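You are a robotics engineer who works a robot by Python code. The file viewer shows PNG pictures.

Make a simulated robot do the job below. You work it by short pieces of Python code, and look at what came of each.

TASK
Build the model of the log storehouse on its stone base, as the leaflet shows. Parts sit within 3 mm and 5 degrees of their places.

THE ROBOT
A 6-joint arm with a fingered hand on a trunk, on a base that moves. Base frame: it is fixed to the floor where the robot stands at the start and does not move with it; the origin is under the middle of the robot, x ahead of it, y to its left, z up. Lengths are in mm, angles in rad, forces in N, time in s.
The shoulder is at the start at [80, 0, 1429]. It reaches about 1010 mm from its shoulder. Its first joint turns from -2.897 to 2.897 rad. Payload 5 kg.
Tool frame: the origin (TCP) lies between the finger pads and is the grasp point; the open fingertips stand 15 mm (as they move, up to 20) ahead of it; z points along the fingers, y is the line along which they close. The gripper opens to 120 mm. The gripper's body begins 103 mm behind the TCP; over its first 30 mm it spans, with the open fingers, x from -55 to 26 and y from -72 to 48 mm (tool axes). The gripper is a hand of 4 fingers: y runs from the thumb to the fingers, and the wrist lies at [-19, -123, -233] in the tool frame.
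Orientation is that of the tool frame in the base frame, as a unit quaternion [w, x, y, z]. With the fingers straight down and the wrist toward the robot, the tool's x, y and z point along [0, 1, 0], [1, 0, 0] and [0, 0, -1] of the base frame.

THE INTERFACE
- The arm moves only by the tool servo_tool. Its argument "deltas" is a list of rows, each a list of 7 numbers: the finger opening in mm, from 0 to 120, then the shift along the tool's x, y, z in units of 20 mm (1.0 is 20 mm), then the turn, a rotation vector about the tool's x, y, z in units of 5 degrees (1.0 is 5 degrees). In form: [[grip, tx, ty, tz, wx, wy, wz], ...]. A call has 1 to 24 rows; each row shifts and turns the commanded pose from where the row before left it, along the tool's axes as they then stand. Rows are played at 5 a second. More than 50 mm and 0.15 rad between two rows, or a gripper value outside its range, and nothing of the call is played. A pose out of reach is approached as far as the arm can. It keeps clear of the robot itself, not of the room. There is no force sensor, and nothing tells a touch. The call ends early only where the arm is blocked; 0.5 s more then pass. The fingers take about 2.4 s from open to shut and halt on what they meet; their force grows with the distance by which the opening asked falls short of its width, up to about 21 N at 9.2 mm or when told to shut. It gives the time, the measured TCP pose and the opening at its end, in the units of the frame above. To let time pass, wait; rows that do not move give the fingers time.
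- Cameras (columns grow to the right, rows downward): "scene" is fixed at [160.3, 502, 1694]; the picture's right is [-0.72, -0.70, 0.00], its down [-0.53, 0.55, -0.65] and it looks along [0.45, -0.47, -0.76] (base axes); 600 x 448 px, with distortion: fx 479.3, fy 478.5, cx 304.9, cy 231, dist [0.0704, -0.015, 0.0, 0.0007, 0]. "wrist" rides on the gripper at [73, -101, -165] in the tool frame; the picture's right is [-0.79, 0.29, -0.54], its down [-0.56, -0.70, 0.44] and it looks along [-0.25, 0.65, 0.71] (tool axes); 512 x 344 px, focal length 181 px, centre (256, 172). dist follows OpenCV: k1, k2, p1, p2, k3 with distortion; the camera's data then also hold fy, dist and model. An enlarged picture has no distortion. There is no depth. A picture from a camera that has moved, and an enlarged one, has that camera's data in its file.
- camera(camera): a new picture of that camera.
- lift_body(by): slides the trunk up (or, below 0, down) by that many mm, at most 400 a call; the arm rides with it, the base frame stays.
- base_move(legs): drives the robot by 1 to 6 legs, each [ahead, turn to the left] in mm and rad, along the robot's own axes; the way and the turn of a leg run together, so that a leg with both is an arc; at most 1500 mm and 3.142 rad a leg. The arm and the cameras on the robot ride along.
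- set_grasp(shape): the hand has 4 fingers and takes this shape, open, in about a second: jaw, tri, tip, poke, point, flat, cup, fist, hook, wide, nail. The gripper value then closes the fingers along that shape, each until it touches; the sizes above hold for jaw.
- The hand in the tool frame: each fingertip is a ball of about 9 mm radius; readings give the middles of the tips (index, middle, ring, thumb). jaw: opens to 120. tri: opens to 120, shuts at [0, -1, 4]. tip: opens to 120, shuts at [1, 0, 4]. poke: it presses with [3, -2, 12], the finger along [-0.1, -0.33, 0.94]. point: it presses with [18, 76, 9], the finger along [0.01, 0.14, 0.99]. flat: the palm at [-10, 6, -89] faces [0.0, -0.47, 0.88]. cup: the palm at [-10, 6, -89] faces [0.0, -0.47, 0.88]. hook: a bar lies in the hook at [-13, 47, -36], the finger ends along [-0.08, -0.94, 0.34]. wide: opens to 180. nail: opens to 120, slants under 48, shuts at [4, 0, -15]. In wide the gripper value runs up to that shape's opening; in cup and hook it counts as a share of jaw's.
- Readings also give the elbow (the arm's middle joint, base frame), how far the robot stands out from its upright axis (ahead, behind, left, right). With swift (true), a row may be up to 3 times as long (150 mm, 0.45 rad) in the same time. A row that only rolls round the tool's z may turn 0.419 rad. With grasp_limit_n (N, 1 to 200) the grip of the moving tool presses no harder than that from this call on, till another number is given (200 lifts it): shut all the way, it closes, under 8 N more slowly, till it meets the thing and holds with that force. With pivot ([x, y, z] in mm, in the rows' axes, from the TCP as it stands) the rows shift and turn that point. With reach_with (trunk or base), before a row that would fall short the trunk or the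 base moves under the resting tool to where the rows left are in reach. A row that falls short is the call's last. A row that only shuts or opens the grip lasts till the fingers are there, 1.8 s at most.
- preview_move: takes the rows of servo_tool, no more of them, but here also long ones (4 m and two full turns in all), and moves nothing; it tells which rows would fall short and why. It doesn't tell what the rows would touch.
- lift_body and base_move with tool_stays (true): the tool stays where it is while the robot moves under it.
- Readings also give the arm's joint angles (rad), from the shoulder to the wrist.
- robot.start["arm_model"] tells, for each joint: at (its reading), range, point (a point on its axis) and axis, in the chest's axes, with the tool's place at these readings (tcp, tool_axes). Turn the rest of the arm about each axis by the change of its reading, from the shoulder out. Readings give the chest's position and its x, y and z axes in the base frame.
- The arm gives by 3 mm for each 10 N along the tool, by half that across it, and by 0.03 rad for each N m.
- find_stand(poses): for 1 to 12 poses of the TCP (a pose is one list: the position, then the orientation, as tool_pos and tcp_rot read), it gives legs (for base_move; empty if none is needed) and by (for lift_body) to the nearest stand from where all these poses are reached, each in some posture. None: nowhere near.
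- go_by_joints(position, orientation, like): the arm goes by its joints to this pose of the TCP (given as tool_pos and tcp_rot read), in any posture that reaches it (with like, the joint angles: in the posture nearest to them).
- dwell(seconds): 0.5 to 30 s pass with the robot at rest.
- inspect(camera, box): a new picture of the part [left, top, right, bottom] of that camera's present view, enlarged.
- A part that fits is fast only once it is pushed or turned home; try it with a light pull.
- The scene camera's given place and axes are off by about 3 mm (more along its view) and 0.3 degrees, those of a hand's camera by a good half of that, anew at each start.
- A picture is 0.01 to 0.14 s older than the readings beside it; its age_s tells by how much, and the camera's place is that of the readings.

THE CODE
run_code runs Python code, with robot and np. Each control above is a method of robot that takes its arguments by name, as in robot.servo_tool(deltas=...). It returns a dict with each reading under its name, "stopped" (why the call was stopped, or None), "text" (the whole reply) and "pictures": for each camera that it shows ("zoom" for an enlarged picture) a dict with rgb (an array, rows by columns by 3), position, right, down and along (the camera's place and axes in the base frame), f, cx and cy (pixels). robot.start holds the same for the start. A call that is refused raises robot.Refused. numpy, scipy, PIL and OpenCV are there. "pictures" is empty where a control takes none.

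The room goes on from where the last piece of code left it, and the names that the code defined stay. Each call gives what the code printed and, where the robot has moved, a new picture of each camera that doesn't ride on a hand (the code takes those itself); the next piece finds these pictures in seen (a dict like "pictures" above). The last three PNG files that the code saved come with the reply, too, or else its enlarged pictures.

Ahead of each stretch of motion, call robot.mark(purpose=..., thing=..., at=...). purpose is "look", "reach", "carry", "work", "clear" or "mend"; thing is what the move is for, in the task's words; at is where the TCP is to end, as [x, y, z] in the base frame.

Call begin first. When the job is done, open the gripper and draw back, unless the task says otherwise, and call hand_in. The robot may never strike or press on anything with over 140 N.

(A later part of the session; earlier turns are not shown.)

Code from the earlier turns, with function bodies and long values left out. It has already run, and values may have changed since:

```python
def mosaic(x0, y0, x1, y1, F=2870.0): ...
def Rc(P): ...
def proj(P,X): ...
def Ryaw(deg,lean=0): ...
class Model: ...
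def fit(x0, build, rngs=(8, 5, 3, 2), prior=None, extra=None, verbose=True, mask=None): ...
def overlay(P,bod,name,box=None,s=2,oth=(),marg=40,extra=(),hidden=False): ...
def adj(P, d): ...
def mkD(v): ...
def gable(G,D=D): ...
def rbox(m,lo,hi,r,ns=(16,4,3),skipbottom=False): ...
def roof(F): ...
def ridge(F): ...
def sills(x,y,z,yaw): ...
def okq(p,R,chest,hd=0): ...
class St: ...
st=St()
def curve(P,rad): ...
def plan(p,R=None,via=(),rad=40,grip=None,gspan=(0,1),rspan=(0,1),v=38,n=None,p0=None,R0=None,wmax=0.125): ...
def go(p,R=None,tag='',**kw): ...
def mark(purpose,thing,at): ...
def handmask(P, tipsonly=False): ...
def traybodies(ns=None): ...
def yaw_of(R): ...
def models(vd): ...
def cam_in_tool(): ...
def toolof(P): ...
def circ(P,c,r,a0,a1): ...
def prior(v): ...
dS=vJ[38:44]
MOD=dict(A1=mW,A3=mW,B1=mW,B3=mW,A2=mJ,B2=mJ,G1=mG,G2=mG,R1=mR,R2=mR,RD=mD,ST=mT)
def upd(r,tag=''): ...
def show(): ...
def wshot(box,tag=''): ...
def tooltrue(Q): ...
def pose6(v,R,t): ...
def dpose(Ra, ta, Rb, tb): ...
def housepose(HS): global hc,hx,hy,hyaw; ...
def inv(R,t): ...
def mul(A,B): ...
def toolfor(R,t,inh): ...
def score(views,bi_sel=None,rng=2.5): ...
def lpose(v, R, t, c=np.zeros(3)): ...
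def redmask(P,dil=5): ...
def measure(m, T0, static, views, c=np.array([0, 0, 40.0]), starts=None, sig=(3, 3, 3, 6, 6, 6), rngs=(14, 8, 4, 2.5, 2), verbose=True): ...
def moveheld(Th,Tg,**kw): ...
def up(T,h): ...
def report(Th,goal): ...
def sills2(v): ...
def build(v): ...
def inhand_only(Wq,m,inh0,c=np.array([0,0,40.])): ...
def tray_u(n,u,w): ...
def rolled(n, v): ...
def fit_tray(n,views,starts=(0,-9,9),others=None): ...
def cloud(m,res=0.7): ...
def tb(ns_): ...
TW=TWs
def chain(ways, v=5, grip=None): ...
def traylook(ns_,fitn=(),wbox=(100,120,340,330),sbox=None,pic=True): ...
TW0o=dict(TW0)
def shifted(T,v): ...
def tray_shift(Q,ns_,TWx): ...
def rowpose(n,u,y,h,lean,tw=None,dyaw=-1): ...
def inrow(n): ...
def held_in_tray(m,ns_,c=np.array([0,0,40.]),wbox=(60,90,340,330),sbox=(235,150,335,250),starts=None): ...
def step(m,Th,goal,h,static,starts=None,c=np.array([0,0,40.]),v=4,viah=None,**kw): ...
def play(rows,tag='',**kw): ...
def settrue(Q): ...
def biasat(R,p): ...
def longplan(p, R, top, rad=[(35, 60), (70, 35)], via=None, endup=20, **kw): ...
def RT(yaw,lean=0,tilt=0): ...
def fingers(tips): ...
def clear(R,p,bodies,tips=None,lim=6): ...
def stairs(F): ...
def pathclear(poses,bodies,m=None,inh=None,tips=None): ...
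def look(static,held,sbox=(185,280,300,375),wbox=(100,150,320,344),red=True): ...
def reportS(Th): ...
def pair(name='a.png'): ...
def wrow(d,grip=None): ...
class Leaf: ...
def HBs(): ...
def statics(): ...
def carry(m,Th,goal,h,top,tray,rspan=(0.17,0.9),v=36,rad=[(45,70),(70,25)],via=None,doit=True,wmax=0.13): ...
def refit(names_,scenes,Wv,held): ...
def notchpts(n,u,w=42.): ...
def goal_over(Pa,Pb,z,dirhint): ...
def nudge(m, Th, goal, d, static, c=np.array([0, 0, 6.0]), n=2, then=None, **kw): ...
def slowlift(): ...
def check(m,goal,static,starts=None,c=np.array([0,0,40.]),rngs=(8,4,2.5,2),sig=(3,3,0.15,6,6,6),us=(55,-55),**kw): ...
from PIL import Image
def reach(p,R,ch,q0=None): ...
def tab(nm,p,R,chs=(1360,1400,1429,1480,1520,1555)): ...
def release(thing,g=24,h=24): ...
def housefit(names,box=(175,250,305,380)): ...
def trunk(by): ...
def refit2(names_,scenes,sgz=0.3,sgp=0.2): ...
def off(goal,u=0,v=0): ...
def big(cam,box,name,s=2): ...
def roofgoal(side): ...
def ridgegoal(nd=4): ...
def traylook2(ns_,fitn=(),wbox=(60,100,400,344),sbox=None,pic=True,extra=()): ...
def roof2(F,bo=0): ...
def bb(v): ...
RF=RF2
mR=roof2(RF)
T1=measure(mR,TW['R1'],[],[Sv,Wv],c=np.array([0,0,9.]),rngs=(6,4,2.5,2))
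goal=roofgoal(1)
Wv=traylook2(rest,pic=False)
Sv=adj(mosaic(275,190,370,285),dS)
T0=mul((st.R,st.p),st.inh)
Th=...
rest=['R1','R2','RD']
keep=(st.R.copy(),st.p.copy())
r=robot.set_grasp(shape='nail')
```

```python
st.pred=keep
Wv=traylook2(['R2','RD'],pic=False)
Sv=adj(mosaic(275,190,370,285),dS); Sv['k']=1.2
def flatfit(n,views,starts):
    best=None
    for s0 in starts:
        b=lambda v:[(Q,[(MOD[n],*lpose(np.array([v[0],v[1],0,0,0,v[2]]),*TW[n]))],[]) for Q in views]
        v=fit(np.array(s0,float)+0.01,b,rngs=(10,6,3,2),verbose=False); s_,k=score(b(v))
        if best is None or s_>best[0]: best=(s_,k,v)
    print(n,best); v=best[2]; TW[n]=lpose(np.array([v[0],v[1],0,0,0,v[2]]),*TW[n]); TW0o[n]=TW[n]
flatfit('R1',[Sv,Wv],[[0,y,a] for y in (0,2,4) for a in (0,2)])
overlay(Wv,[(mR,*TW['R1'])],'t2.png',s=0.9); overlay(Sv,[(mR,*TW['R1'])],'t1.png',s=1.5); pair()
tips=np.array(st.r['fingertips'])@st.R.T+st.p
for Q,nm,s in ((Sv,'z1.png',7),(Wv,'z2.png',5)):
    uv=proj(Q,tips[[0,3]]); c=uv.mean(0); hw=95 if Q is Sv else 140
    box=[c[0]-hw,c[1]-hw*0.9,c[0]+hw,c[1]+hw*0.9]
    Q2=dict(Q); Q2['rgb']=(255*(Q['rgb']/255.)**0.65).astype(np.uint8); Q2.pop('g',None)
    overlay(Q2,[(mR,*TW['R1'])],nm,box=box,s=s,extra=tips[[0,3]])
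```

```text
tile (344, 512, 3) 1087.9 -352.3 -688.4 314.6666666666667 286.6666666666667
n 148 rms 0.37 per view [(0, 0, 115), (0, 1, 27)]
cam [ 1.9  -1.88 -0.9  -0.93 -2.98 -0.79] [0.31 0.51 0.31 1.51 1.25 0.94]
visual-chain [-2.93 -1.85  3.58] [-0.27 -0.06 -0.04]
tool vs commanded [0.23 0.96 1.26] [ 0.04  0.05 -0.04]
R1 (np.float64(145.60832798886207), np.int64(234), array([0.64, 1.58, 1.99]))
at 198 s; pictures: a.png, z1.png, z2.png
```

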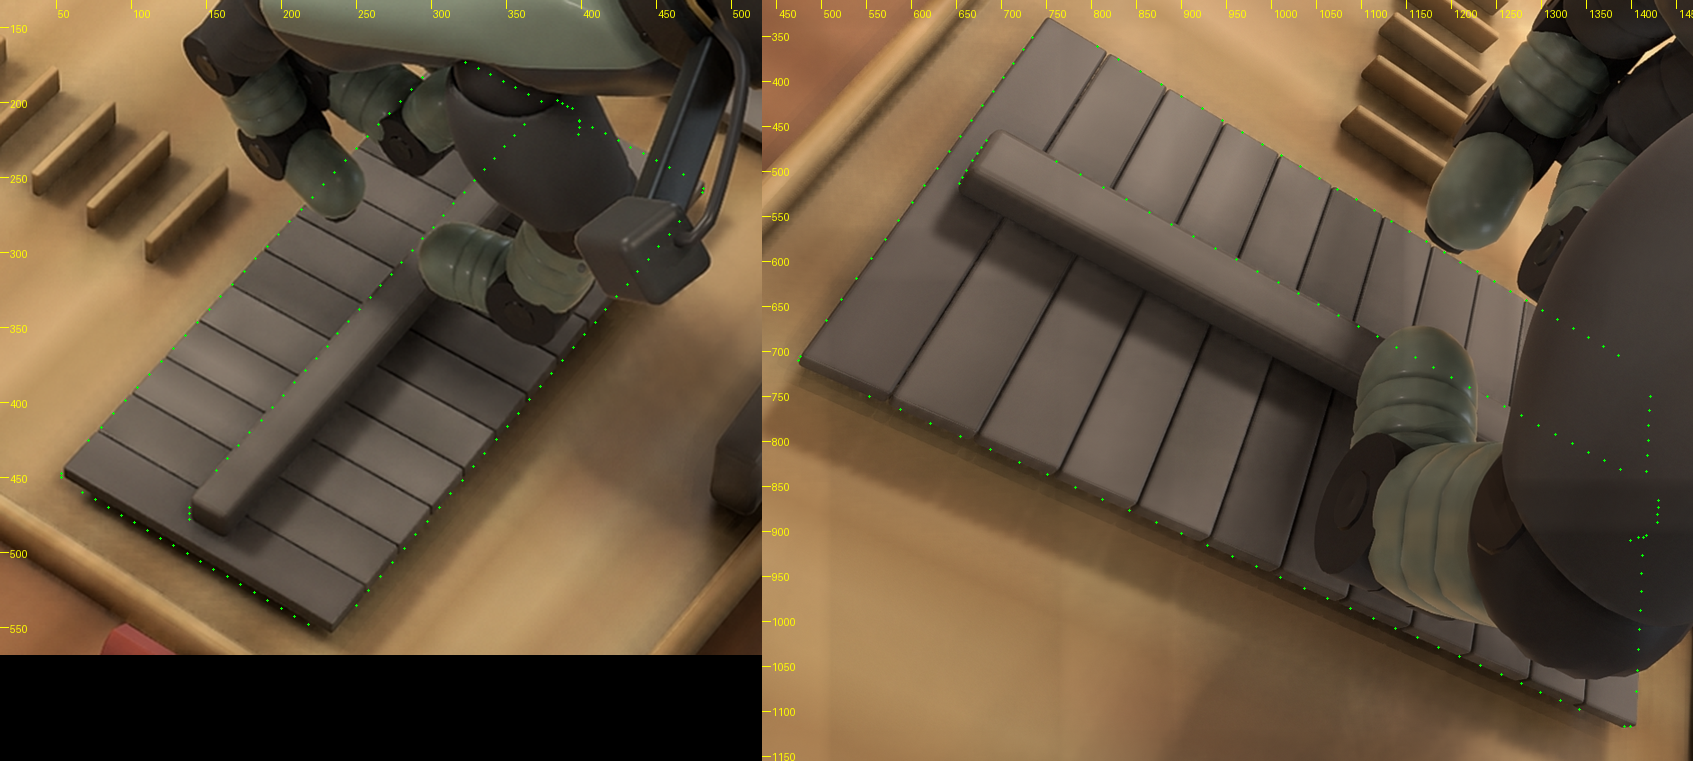

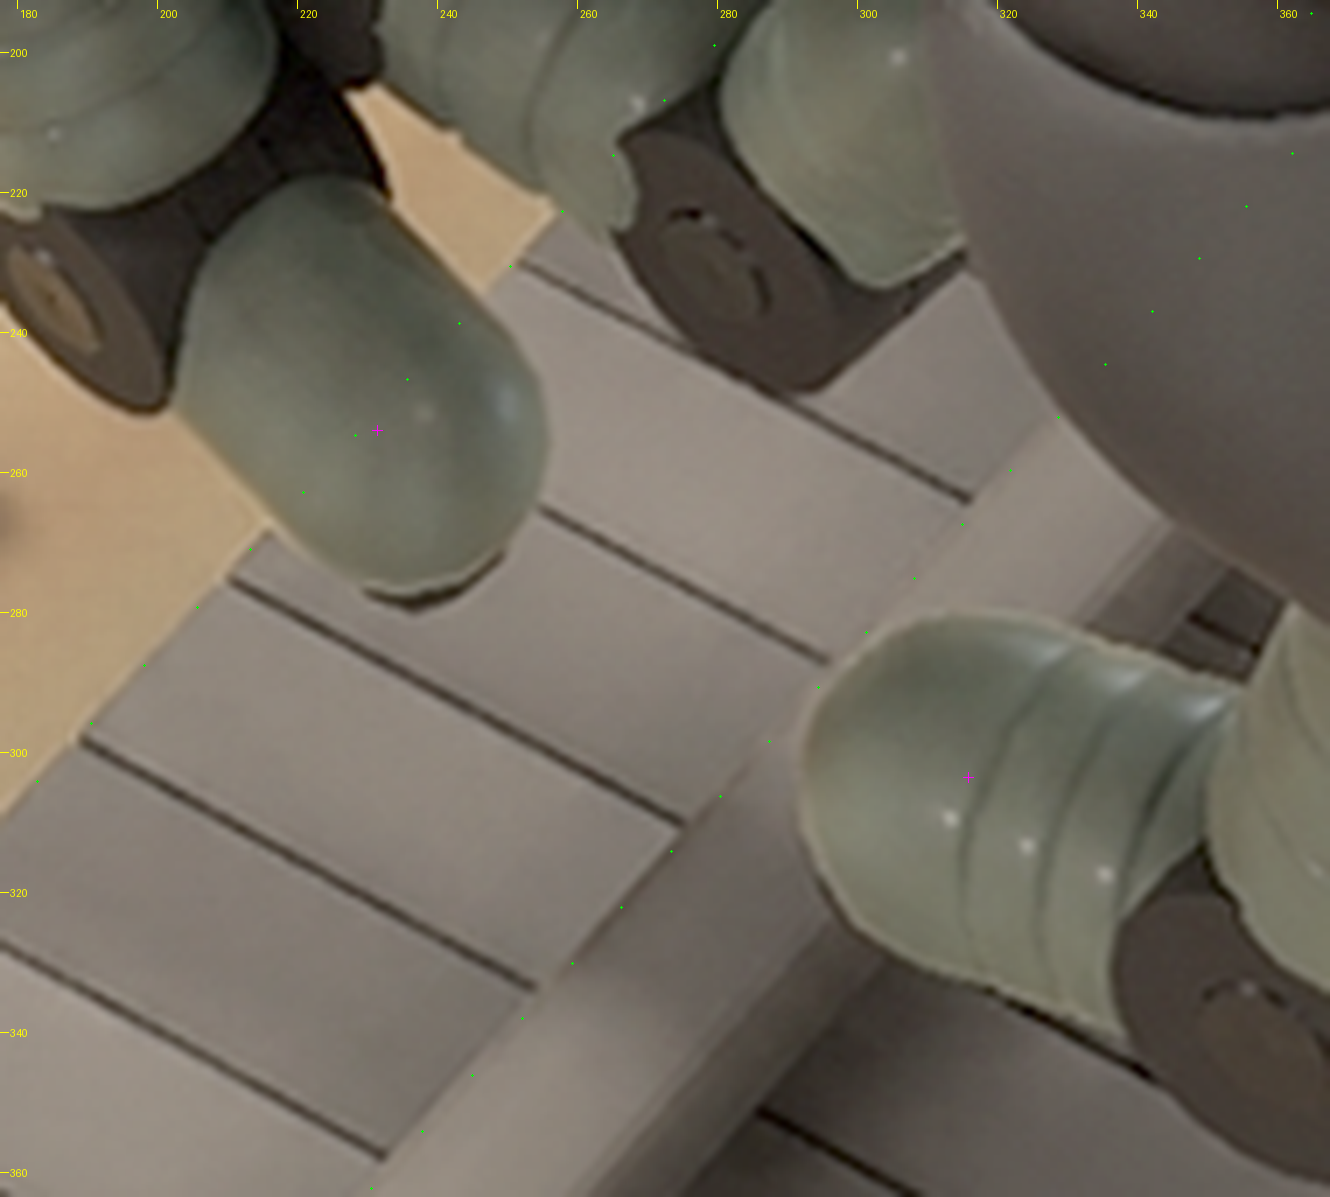

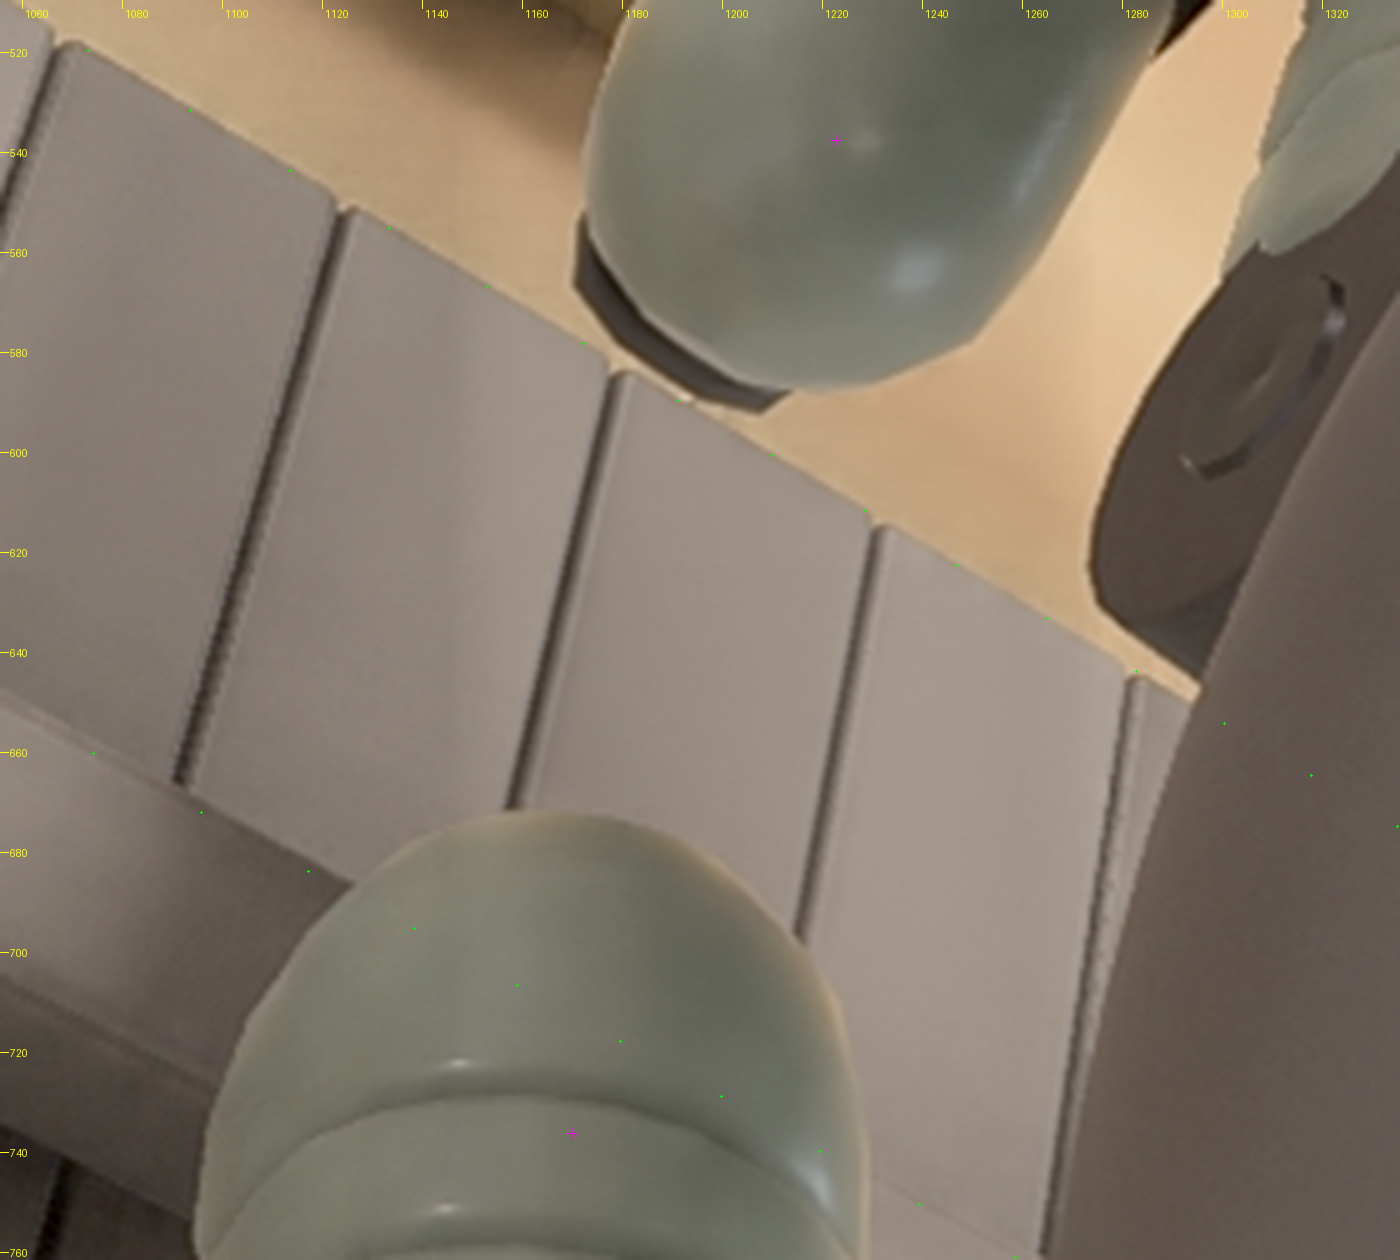

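```python
def jointflat(names_,Wv,Sv,starts=((0,0,0),)):
    best=None
    for s0 in starts:
        def b(v):
            B=[(MOD[n],*lpose(np.array([v[6],v[7],0,0,0,v[8]]),*TW[n])) if n==names_[0] else (MOD[n],*TW[n]) for n in names_]
            return [(adj(Wv,v[:6]),B,[]),(Sv,B[:1],B[1:])]
        v=fit(np.r_[np.zeros(6),s0]+0.001,b,rngs=(6,4,3,2),prior=lambda v:v/np.r_[2,2,2,3,3,3,4,4,4]*0.7,verbose=False); s_,k=score(b(v)); print(v,round(s_),k)
        if best is None or s_>best[0]: best=(s_,k,v)
    v=best[2]; n=names_[0]; TW[n]=lpose(np.array([v[6],v[7],0,0,0,v[8]]),*TW[n]); TW0o[n]=TW[n]; return adj(Wv,v[:6])
Wv=jointflat(['R1','R2','RD'],Wv,Sv,[(0,0,0),(-1,0,0),(-1,-1,0),(0,1,0),(-1.5,1,0.5)]); settrue(Wv)
overlay(Wv,[(mR,*TW['R1'])],'t2.png',s=0.9); overlay(Sv,[(mR,*TW['R1'])],'t1.png',s=1.5); pair()
def tri2(A,a,B,b):
    M=np.zeros((3,3));r_=np.zeros(3)
    for Q,uv in ((A,a),(B,b)):
        d=Rc(Q)@np.array([(uv[0]-Q['cx'])/Q['f'],(uv[1]-Q['cy'])/Q['f'],1]); d/=np.linalg.norm(d); Pm=np.eye(3)-np.outer(d,d); M+=Pm; r_+=Pm@Q['position']
    return np.linalg.solve(M,r_)
for nm,a,b in (('nail mid',(1186,581),(243,277)),('nail a',(1170,566),(236,280)),('nail b',(1208,592),(249,273)),('index c',(1220,540),(234,255)),('thumb c',(1163,738),(317,305))):
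    print(nm,st.R.T@(tri2(Wv,a,Sv,b)-st.p))
```

```text
[ 0.24  0.69  0.57  0.69  0.67  0.04 -0.8   0.03  0.01] 276 383
[ 0.24  0.68  0.57  0.69  0.67  0.04 -0.8   0.03  0.01] 276 383
[ 0.24  0.68  0.57  0.69  0.68  0.04 -0.8   0.03  0.01] 276 383
[ 0.24  0.69  0.57  0.69  0.67  0.04 -0.8   0.03  0.01] 276 383
[ 0.24  0.68  0.57  0.69  0.67  0.04 -0.8   0.03  0.01] 276 383
visual-chain [-2.71 -2.59  3.13] [-0.28 -0.11 -0.04]
nail mid [ 4.75 13.01 -6.2 ]
nail a [ 8.88 13.52 -7.16]
nail b [ 0.6  12.96 -6.23]
index c [  4.85  18.49 -15.64]
thumb c [  4.26 -23.01 -17.87]
at 198 s; pictures: a.png
```

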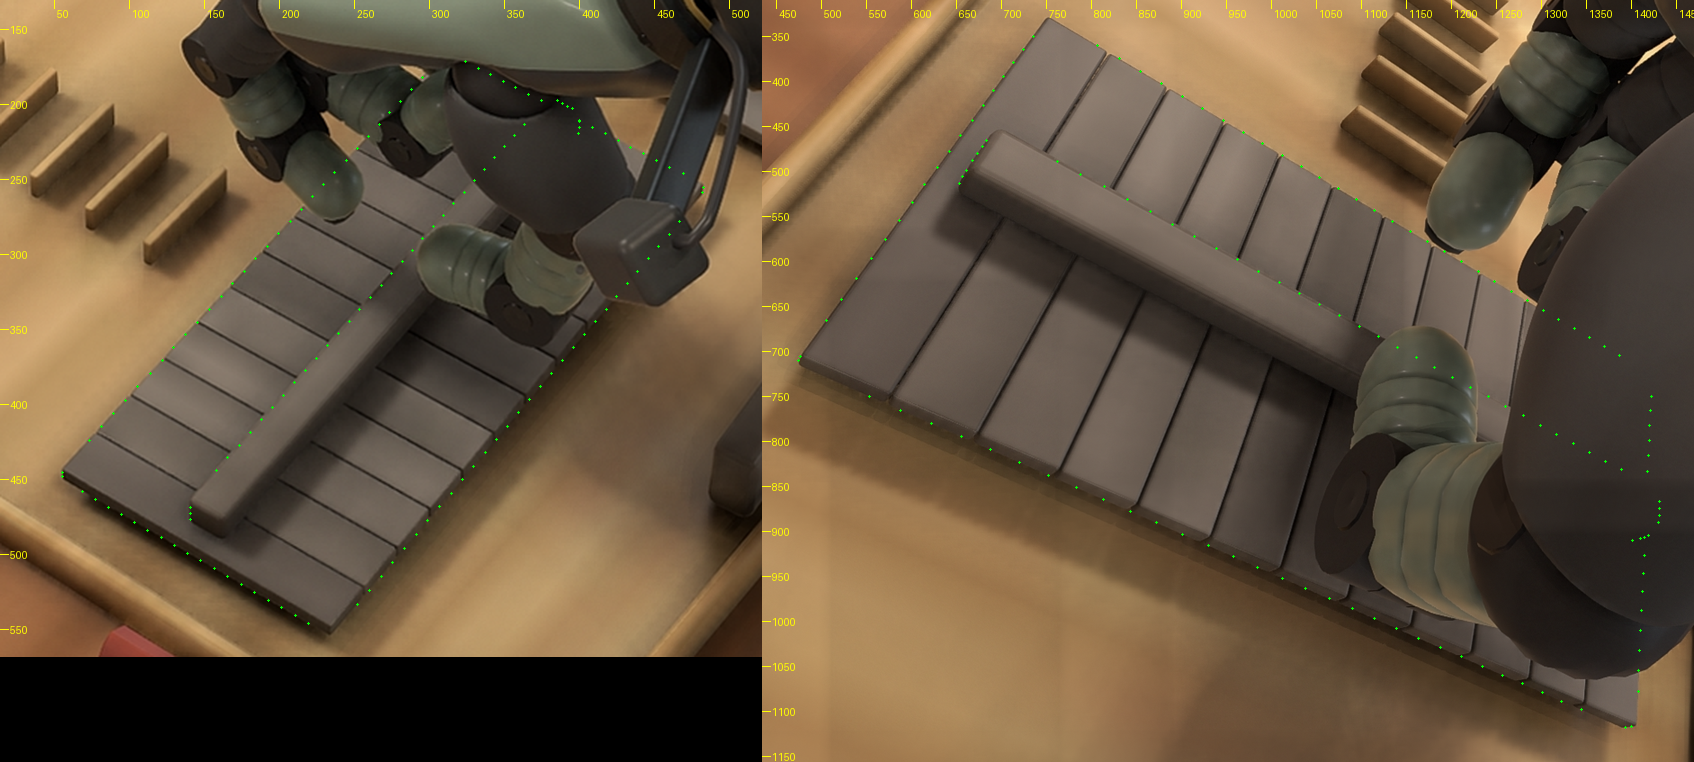

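```python
gpN=np.array([4.2,-1.6,-16.])
def nailpose(n,u,y,h,lean=0,dyaw=-2.3):
    Rn,tn=TW[n]; yw=np.degrees(np.arctan2(Rn[1,0],Rn[0,0]))-90
    R=Ryaw(yw+dyaw,lean); return R,tn+Rn@np.array([u,-y,h])-R@gpN
def innail(n):
    q=TW[n][0].T@(st.p+st.R@gpN-TW[n][1]); return q*[1,-1,1]
print(innail('R1'))
R,p=nailpose('R1',0,-0.3,10.6)
mark('mend','first roof plate (step 6)',p)
play(chain([(R,p+[0,0,18]),(R,p+[0,0,5]),(R,p)],v=6.6),'down')
Wv=traylook2(rest); print(innail('R1'))
tips=np.array(st.r['fingertips'])@st.R.T+st.p; print((tips-TW['R1'][1])@TW['R1'][0])
big('scene',[300,215,355,270],'a.png',2.2)
```

```text
[ 2.33 -0.15 44.78]
t 199.5 p [650.16 -59.23 763.15] read-cam [-0.76  0.73 -1.15] zyx [ 6.44 -0.23 -0.13] grip 22.7 tips [[4.2, 19.8, -15.0], [-12.5, -4.0, -55.4], [-33.4, -8.6, -65.1], [3.2, -20.5, -16.7]] q [0.243, 0.017, 0.0, 1.745, 0.227, -1.154, -0.379] chest [73.5, -0.5, 1374.7]
cam-chain [-1.28 -3.76  2.84] [-0.38 -0.36 -0.07]
tile (344, 512, 3) 1087.9 -352.3 -688.4 314.6666666666667 286.6666666666667
n 164 rms 0.34 per view [(0, 0, 77), (0, 1, 69), (0, 2, 12)]
cam [-0.41 -0.24 -0.74 -0.96 -3.17 -1.26] [0.22 0.27 0.12 1.32 1.01 0.51]
visual-chain [-2.16 -2.85  2.87] [-0.33 -0.19  0.03]
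tool vs commanded [ 0.49 -0.09 -0.26] [-0.05 -0.08  0.07]
[-0.15  0.15 10.33]
[[ -0.98 -21.53   9.36]
 [-16.7    2.95  49.75]
 [-37.39   8.37  59.46]
 [ -0.41  18.78  11.01]]
at 199 s; pictures: scene, a.png
```

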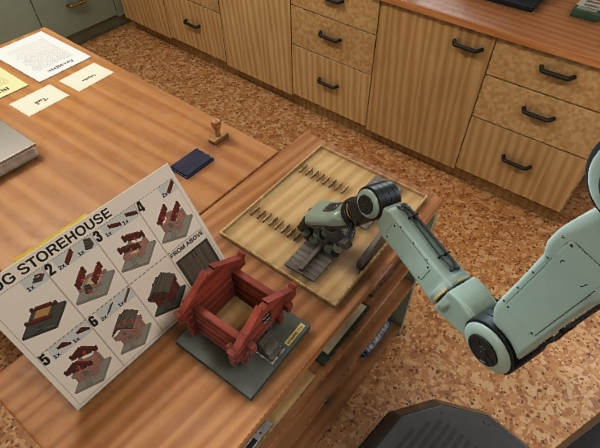

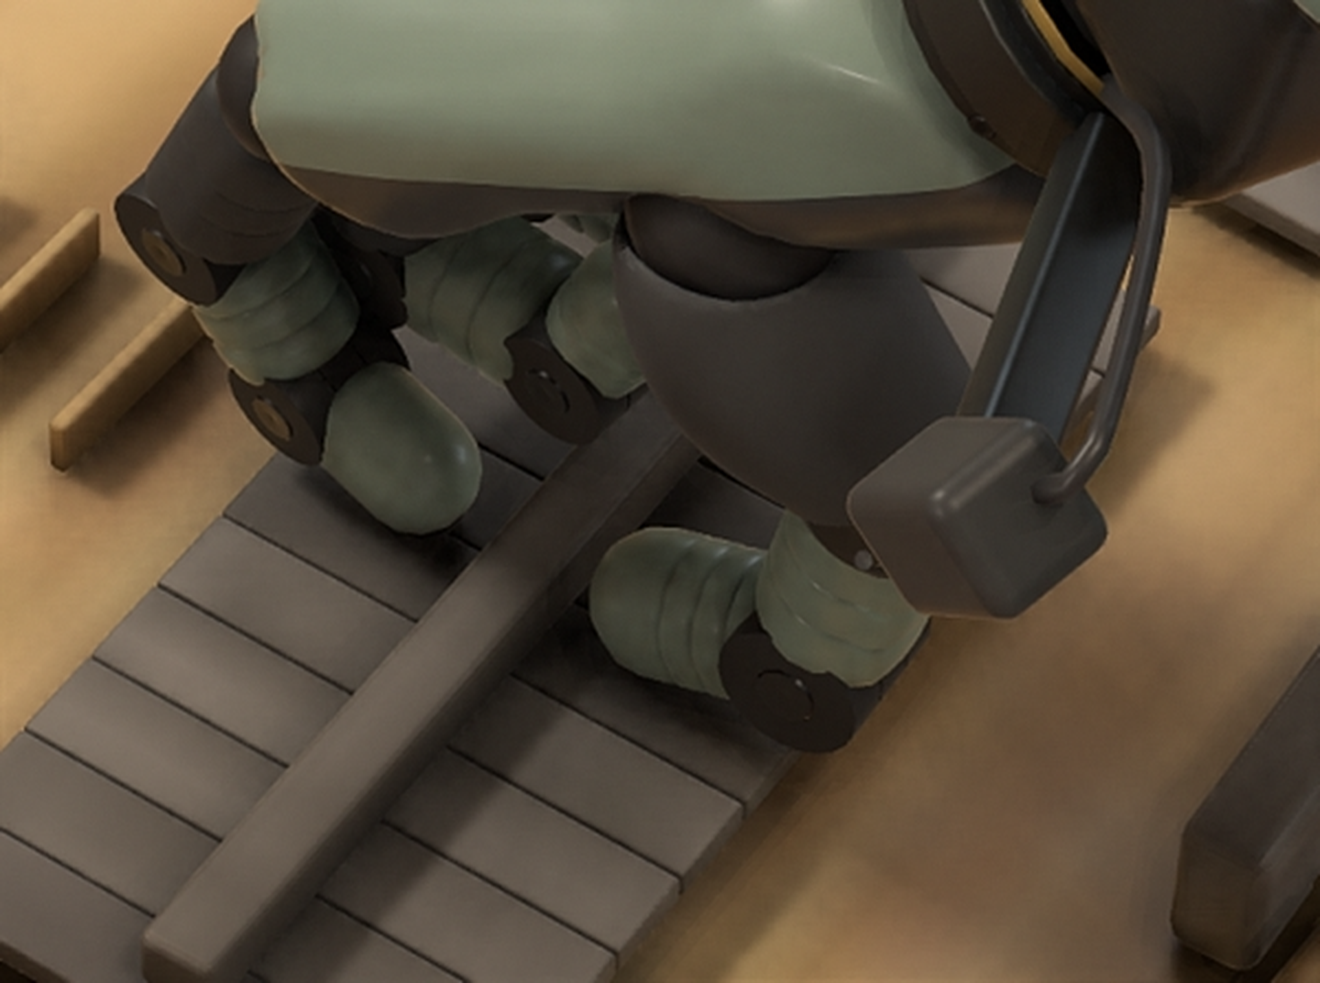

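```python
play([[22,*(st.R.T@np.array([0,0,-0.9])/20),0,0,0],[0,0,0,0,0,0,0],[0,0,0,0,0,0,0]],'close',grasp_limit_n=7)
st.p,st.R=tooltrue(Wv); st.p=st.p+[0,0,-0.5]
st.inh=mul(inv(st.R,st.p),TW['R1'])
print(st.r['fingertips'],st.r['gripper_width'])
big('scene',[300,215,355,270],'a.png',2.2)
```

```text
t 201.3 p [649.63 -58.24 761.1 ] read-cam [ 0.67 -0.36 -0.2 ] zyx [ 6.41 -0.3  -0.16] grip 7.6 tips [[5.2, 10.2, -15.1], [-10.9, -3.8, -64.3], [-33.3, -8.3, -73.2], [3.4, -14.9, -17.3]] q [0.243, 0.017, 0.0, 1.744, 0.227, -1.15, -0.379] chest [73.5, -0.5, 1374.7]
cam-chain [-1.82 -2.78  1.69] [-0.4  -0.42 -0.1 ]
[[5.2, 10.2, -15.1], [-10.9, -3.8, -64.3], [-33.3, -8.3, -73.2], [3.4, -14.9, -17.3]] 7.6
at 201 s; pictures: scene, a.png
```

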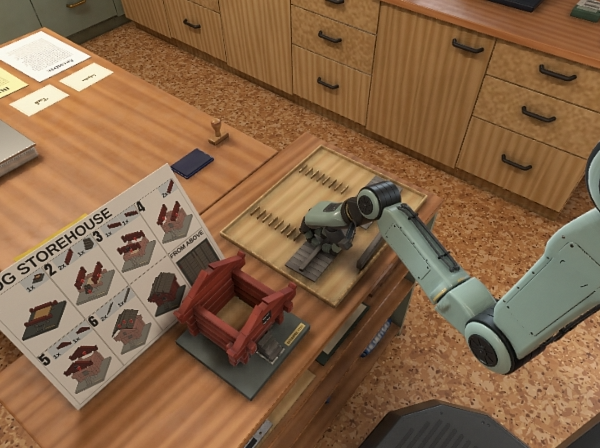

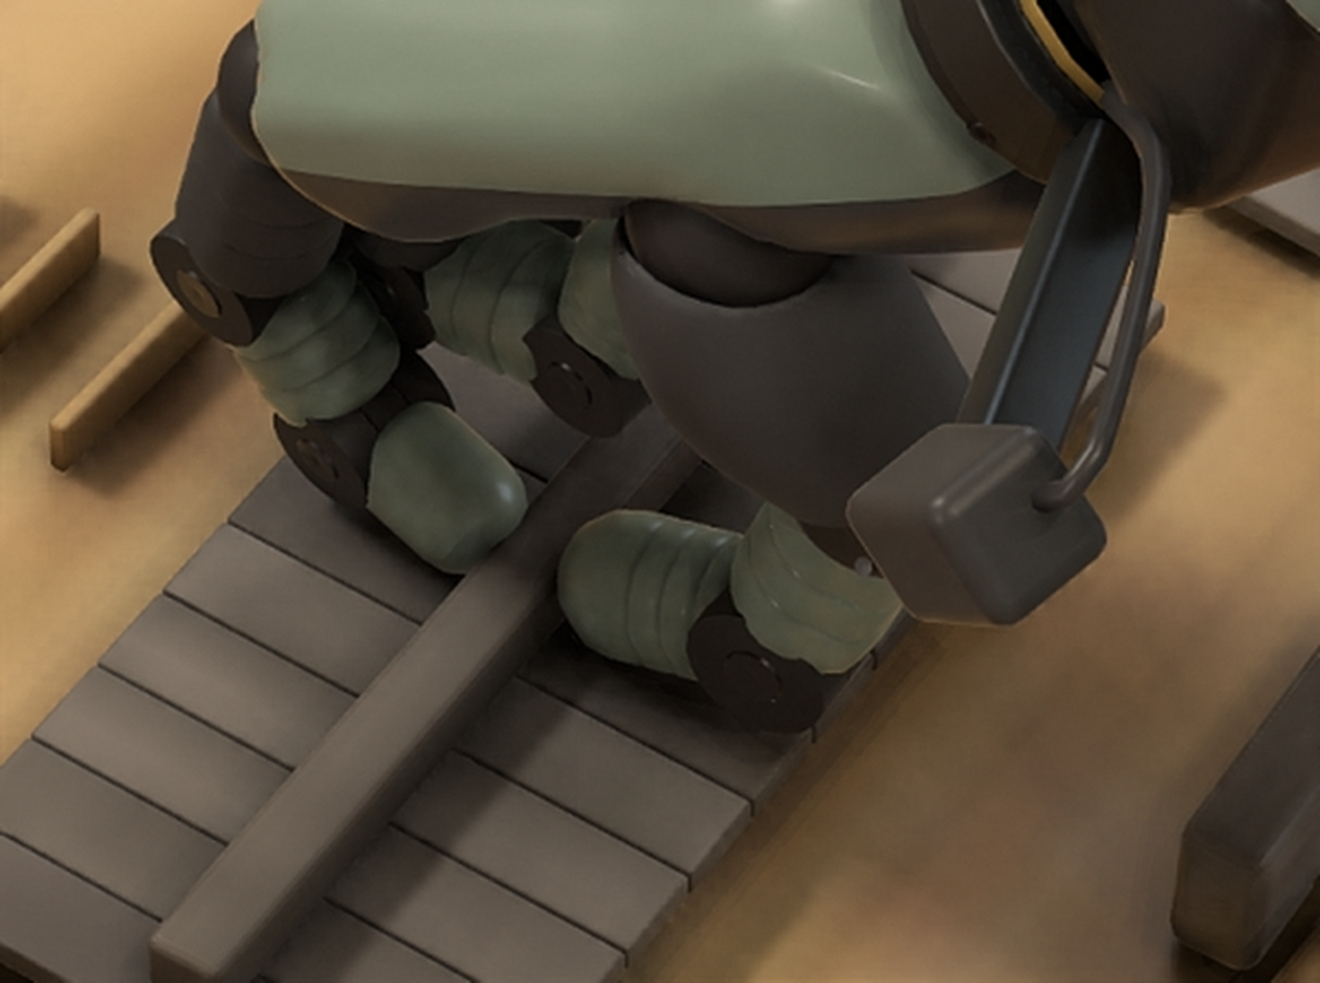

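```python
mark('carry','first roof plate (step 6)',toolfor(*goal,st.inh)[1])
slowlift()
rest=['R2','RD']
Wv=traylook2(rest,pic=False)
Sv=adj(mosaic(275,190,370,285),dS); Sv['k']=1.2
T0=mul((st.R,st.p),st.inh)
Th=measure(mR,T0,[],[Sv,Wv],c=np.array([0,0,9.]),rngs=(12,6,4,2.5,2),starts=[[0,y,0,a,0,b] for y in (0,1.5) for a in (-3,3) for b in (-1,1)])
print('vs tray',dpose(*Th,*TW['R1']),'in hand',dpose(*mul(inv(st.R,st.p),Th),*st.inh))
overlay(Wv,[(mR,*Th)],'t2.png',s=0.9); overlay(Sv,[(mR,*Th)],'t1.png',s=1.5); pair()
```

```text
t 202.4 p [649.5  -57.41 777.13] read-cam [ 0.2  -0.19 -1.63] zyx [ 6.48 -0.33 -0.13] grip 7.4 tips [[5.2, 10.2, -15.1], [-11.2, -2.4, -69.3], [-33.0, -4.6, -77.4], [3.4, -14.9, -17.3]] q [0.239, 0.021, 0.0, 1.785, 0.222, -1.192, -0.367] chest [73.5, -0.5, 1374.7]
cam-chain [-1.99 -1.87  2.72] [-0.37 -0.46 -0.02]
tile (344, 512, 3) 1087.9 -352.3 -688.4 314.6666666666667 286.6666666666667
n 90 rms 0.43 per view [(0, 0, 70), (0, 1, 14)]
cam [-0.16 -0.17  1.11 -3.38 -1.35 -0.68] [0.48 0.56 0.41 2.37 1.93 1.49]
visual-chain [-1.81 -2.05  1.59] [-0.42 -0.25 -0.07]
tool vs commanded [ 0.39  0.71 -1.69] [-0.09 -0.07 -0.1 ]
   [-0.66  0.05  1.08  6.93 -2.    2.09] 102.5 229
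   [-0.66  0.04  1.13  6.84 -1.99  2.1 ] 100.7 229
   [-0.44 -0.48  1.67  6.95 -1.15  2.32] 109.6 229
   [-0.48 -0.34  1.74  6.98 -1.23  2.26] 107.0 229
   [-0.11  0.81  1.22  4.24 -0.13  2.08] 152.6 230
   [-0.12  0.82  1.27  4.27 -0.16  2.08] 153.0 230
   [-0.12  0.82  1.27  4.27 -0.17  2.08] 153.0 230
   [-0.12  0.82  1.27  4.27 -0.17  2.08] 153.0 230
sd [0.05 0.06 0.11 0.15 0.1  0.05]
vs tray [ 0.55  1.   14.59  4.22 -0.07  1.98] in hand [-0.11  1.49  1.29  4.27 -0.17  2.08]
at 202 s; pictures: scene, a.png
```

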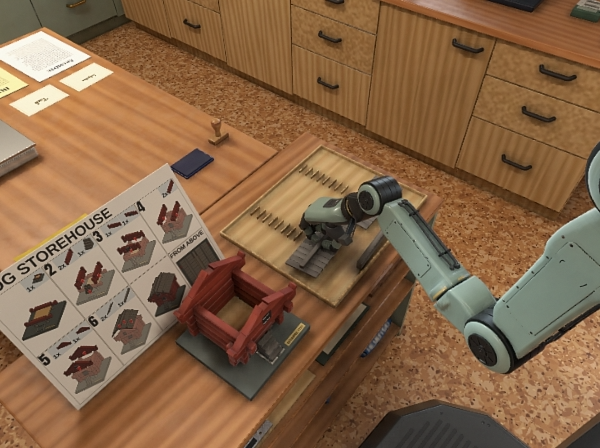

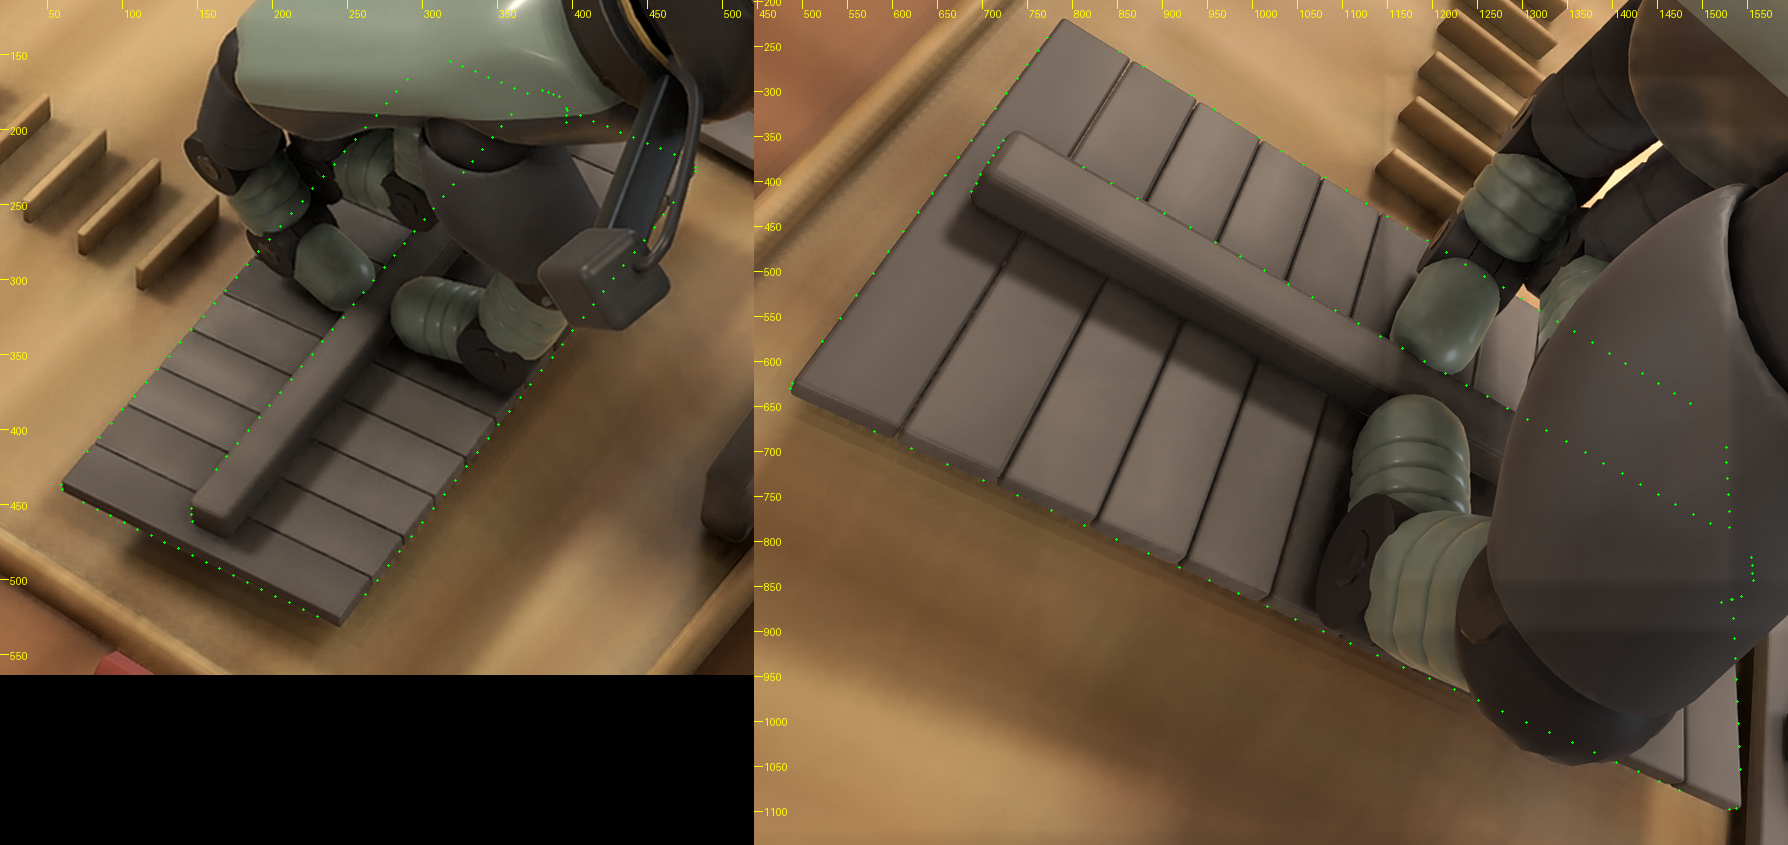

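```python
r=robot.dwell(seconds=2); keep=(st.R.copy(),st.p.copy()); upd(r,'dwell'); st.R,st.p=keep; print(r['fingertips'],r['gripper_width'])
P=wshot((60,100,400,344)); P['k']=1.4
P['position']=Wv['position']; 
for k_ in ('right','down','along'): P[k_]=Wv[k_]
Sv=adj(mosaic(275,190,370,285),dS); Sv['k']=1.2
Th2=measure(mR,Th,[],[Sv,P],c=np.array([0,0,9.]),rngs=(6,4,2.5,2))
print('creep',dpose(*Th2,*Th))
d=np.abs(P['rgb'].astype(int)-Wv['rgb'].astype(int)).mean(2); Image.fromarray(np.clip(d*6,0,255).astype(np.uint8)).resize((1020,732)).save('a.png')
```

```text
[[5.2, 10.2, -15.1], [-11.2, -2.4, -69.3], [-33.0, -4.6, -77.4], [4.5, -15.2, -16.6]] 6.8
tile (344, 512, 3) 1087.9 -352.3 -688.4 314.6666666666667 286.6666666666667
   [ 0.32  0.13  2.4  -0.73 -0.06 -1.25] 82.8 234
sd [0.07 0.13 0.17 0.22 0.15 0.14]
creep [ 0.33  0.01  2.4  -0.73 -0.06 -1.25]
at 204 s; pictures: scene, a.png
```

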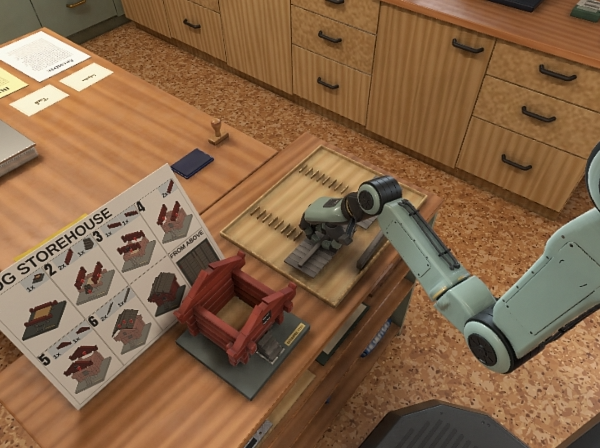

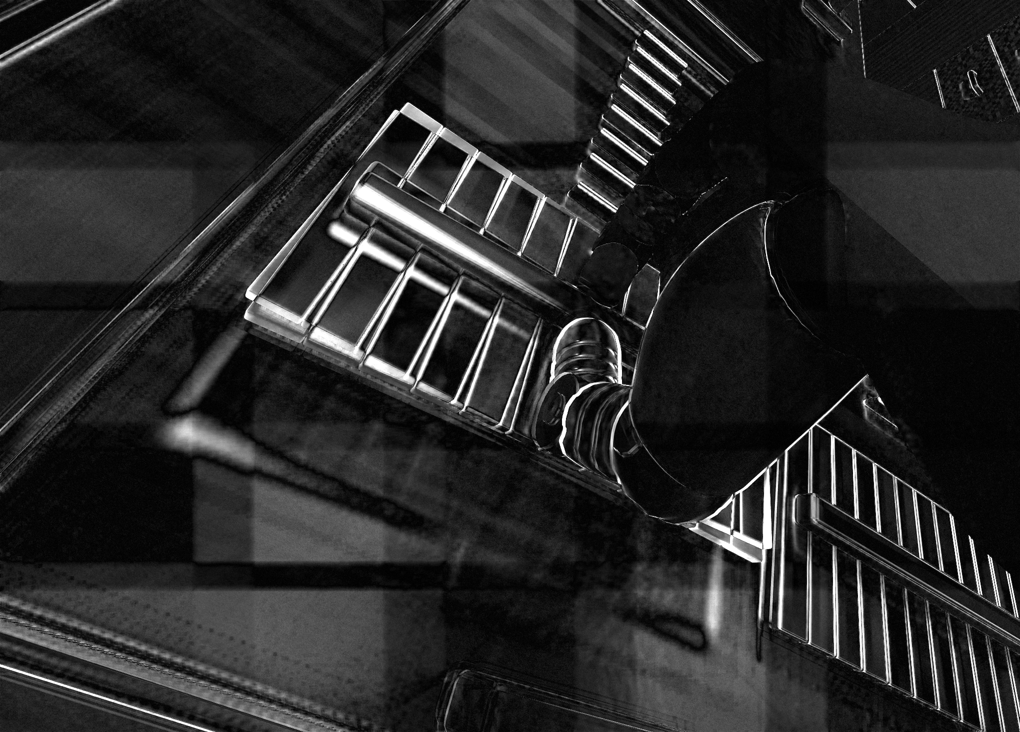

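```python
st.pred=keep
Wv0,inh0=Wv,mul(inv(*keep),Th)
Wv=traylook2(rest,pic=False)
Th2=measure(mR,Th,[],[Sv,Wv],c=np.array([0,0,9.]),rngs=(12,6,4,2.5,2),starts=[[0,0,0,a,0,b] for a in (-3,0,2) for b in (-4,-2.5)])
print('change',dpose(*Th2,*Th),'in hand vs before',dpose(*mul(inv(st.R,st.p),Th2),*inh0),'vs at grasp',dpose(*mul(inv(st.R,st.p),Th2),*st.inh))
tips=np.array(st.r['fingertips'])@st.R.T+st.p; print((tips-Th2[1])@Th2[0])
overlay(Wv,[(mR,*Th2)],'t2.png',s=0.9); overlay(Sv,[(mR,*Th2)],'t1.png',s=1.5); pair()
```

```text
tile (344, 512, 3) 1087.9 -352.3 -688.4 314.6666666666667 286.6666666666667
n 101 rms 0.42 per view [(0, 0, 83), (0, 1, 12)]
cam [-0.02 -0.58  0.05 -2.59 -0.37 -1.86] [0.53 0.61 0.41 2.23 1.98 1.4 ]
visual-chain [-2.04 -1.81  2.36] [-0.45 -0.26 -0.02]
tool vs commanded [-0.23  0.24  0.77] [-0.03 -0.01  0.05]
   [ 0.8   0.3   0.5  -1.43 -0.23 -3.18] 155.9 235
   [ 0.8   0.3   0.5  -1.43 -0.23 -3.18] 155.9 235
   [ 0.8   0.3   0.5  -1.43 -0.23 -3.18] 155.9 235
   [ 0.8   0.3   0.5  -1.43 -0.23 -3.18] 155.9 235
   [ 0.8   0.3   0.5  -1.44 -0.23 -3.18] 155.9 235
   [ 0.85  0.53  1.05 -1.36  0.13 -3.3 ] 154.4 235
sd [0.05 0.07 0.11 0.14 0.1  0.06]
change [ 0.83  0.08  0.5  -1.43 -0.23 -3.18] in hand vs before [ 0.54 -0.16 -0.25 -1.43 -0.27 -3.23] vs at grasp [ 0.44  1.37  1.03  2.85 -0.34 -1.16]
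[[  0.27 -12.94   8.57]
 [-15.54   2.72  62.14]
 [-37.24   5.74  70.24]
 [  0.05  12.52   8.77]]
at 204 s; pictures: a.png
```

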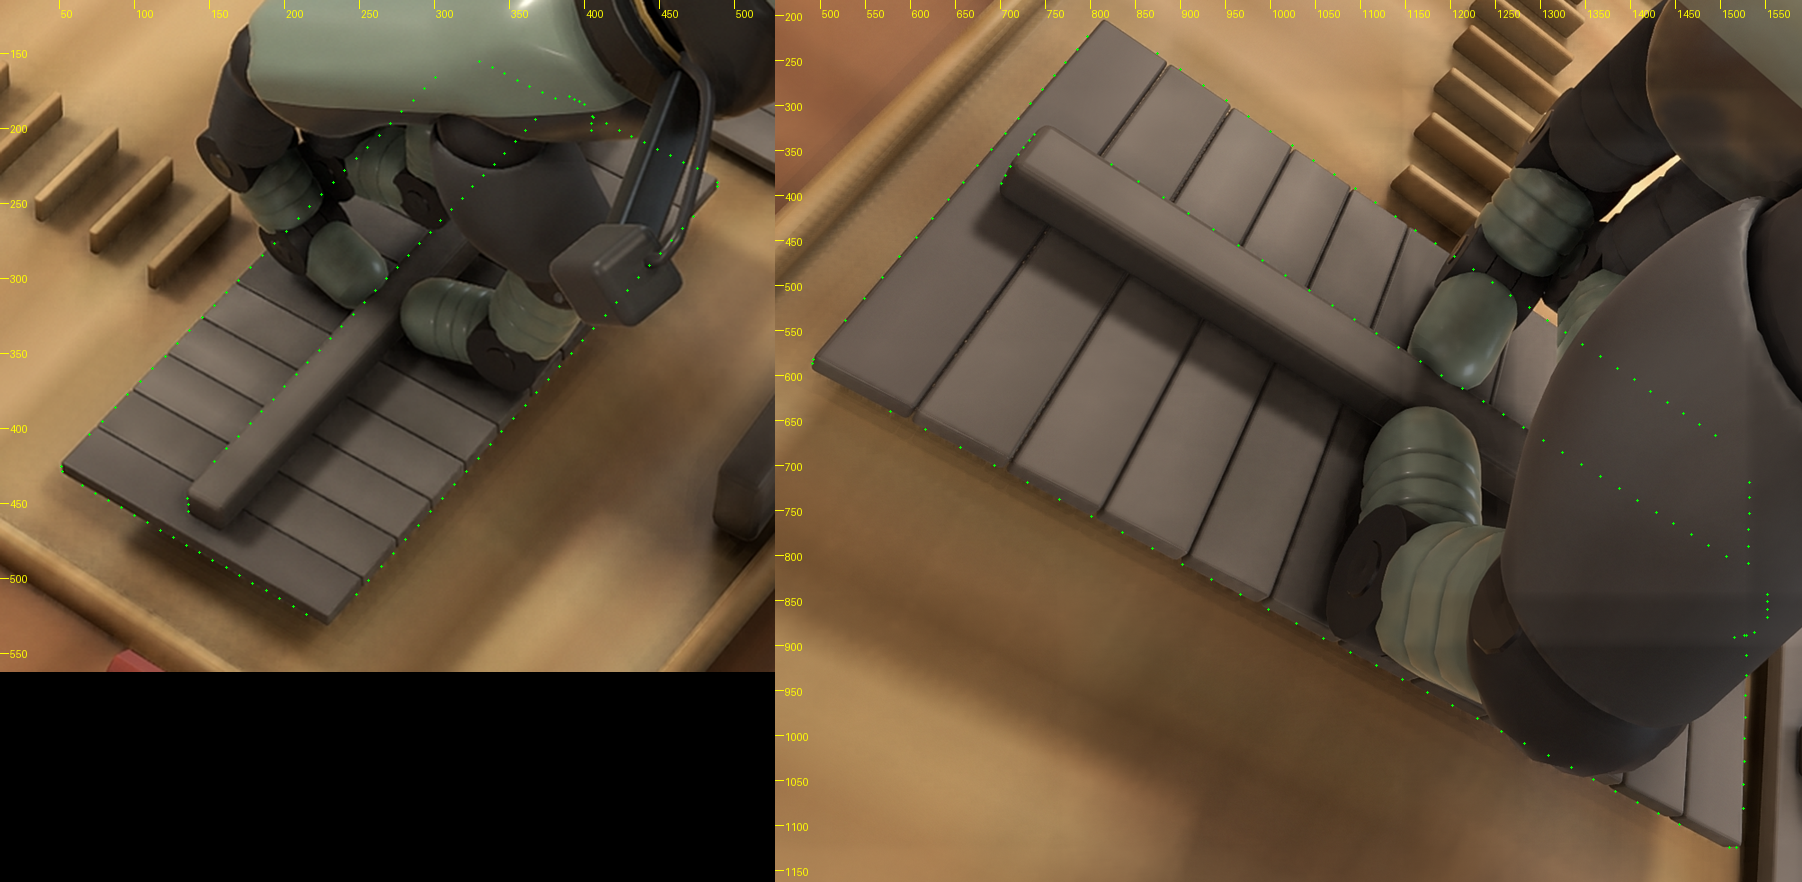

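```python
Th=Th2; inh=mul(inv(st.R,st.p),Th)
mRc=Model(); rbox(mRc,[-RF['L'],-RF['W'],-RF['t']],[RF['L'],RF['W'],0],0.4,(40,24,2))
for sx in (1,-1): rbox(mRc,[sx*54-4,-38,-11],[sx*54+4,38,-4],0.4,(3,20,2))
mRc=mRc.done()
dz=trunk(125); Th=mul((st.R,st.p),inh)
def loc(goal,u=0,v=0,w=0): return goal[0],goal[1]+goal[0]@np.array([u,v,w],float)
goal=roofgoal(1); print(goal[0])
Rh,ph=toolfor(*loc(goal,0,3,17),inh); print(ph)
via=[np.r_[st.cmd[1][:2]+[-8,30],985],np.r_[ph[:2]+[0,2],1000]]
rows=longplan(ph,Rh,0,via=via,rad=[(60,90),(70,45)],rspan=(0.1,0.86),v=30,wmax=0.12)
b=st.p-st.cmd[1]; b2=biasat(Rh,ph)[0]; n=len(plan.poses)
poses=[(p_+b+(b2-b)*(i+1)/n,R_) for i,(p_,R_) in enumerate(plan.poses)]
for i,q in enumerate(poses): print(i,q[0].round(0),pathclear([q],HBs(),mRc,inh))
```

```text
trunk 121.6 tool moved [  0.26  -1.04 124.19] None
gable distance 135.48
[[-0.99  0.12 -0.08]
 [-0.14 -0.83  0.54]
 [ 0.    0.54  0.84]]
[606.11 288.45 931.91]
25 every row is in reach bias [ 0.97 -1.03  0.44]
0 [649. -55. 904.] {}
1 [648. -53. 912.] {}
2 [648. -49. 923.] {}
3 [646. -44. 936.] {}
4 [645. -36. 950.] {}
5 [643. -24. 963.] {}
6 [641.  -8. 974.] {}
7 [638.  11. 983.] {}
8 [636.  33. 988.] {}
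9 [633.  56. 990.] {}
10 [630.  79. 992.] {}
11 [627. 103. 993.] {}
12 [625. 127. 994.] {}
13 [622. 151. 995.] {}
14 [619. 175. 996.] {}
15 [617. 198. 997.] {}
16 [614. 220. 998.] {}
17 [612. 241. 997.] {}
18 [610. 261. 994.] {}
19 [608. 276. 985.] {}
20 [607. 286. 972.] {}
21 [606. 289. 959.] {}
22 [606. 289. 947.] {'part-G2': 23.7, 'part-G1': 24.1}
23 [606. 289. 938.] {'part-G2': 15.7, 'part-G1': 16.0}
24 [606. 288. 932.] {'part-G2': 9.7, 'part-G1': 9.9}
at 206 s; pictures: scene
```

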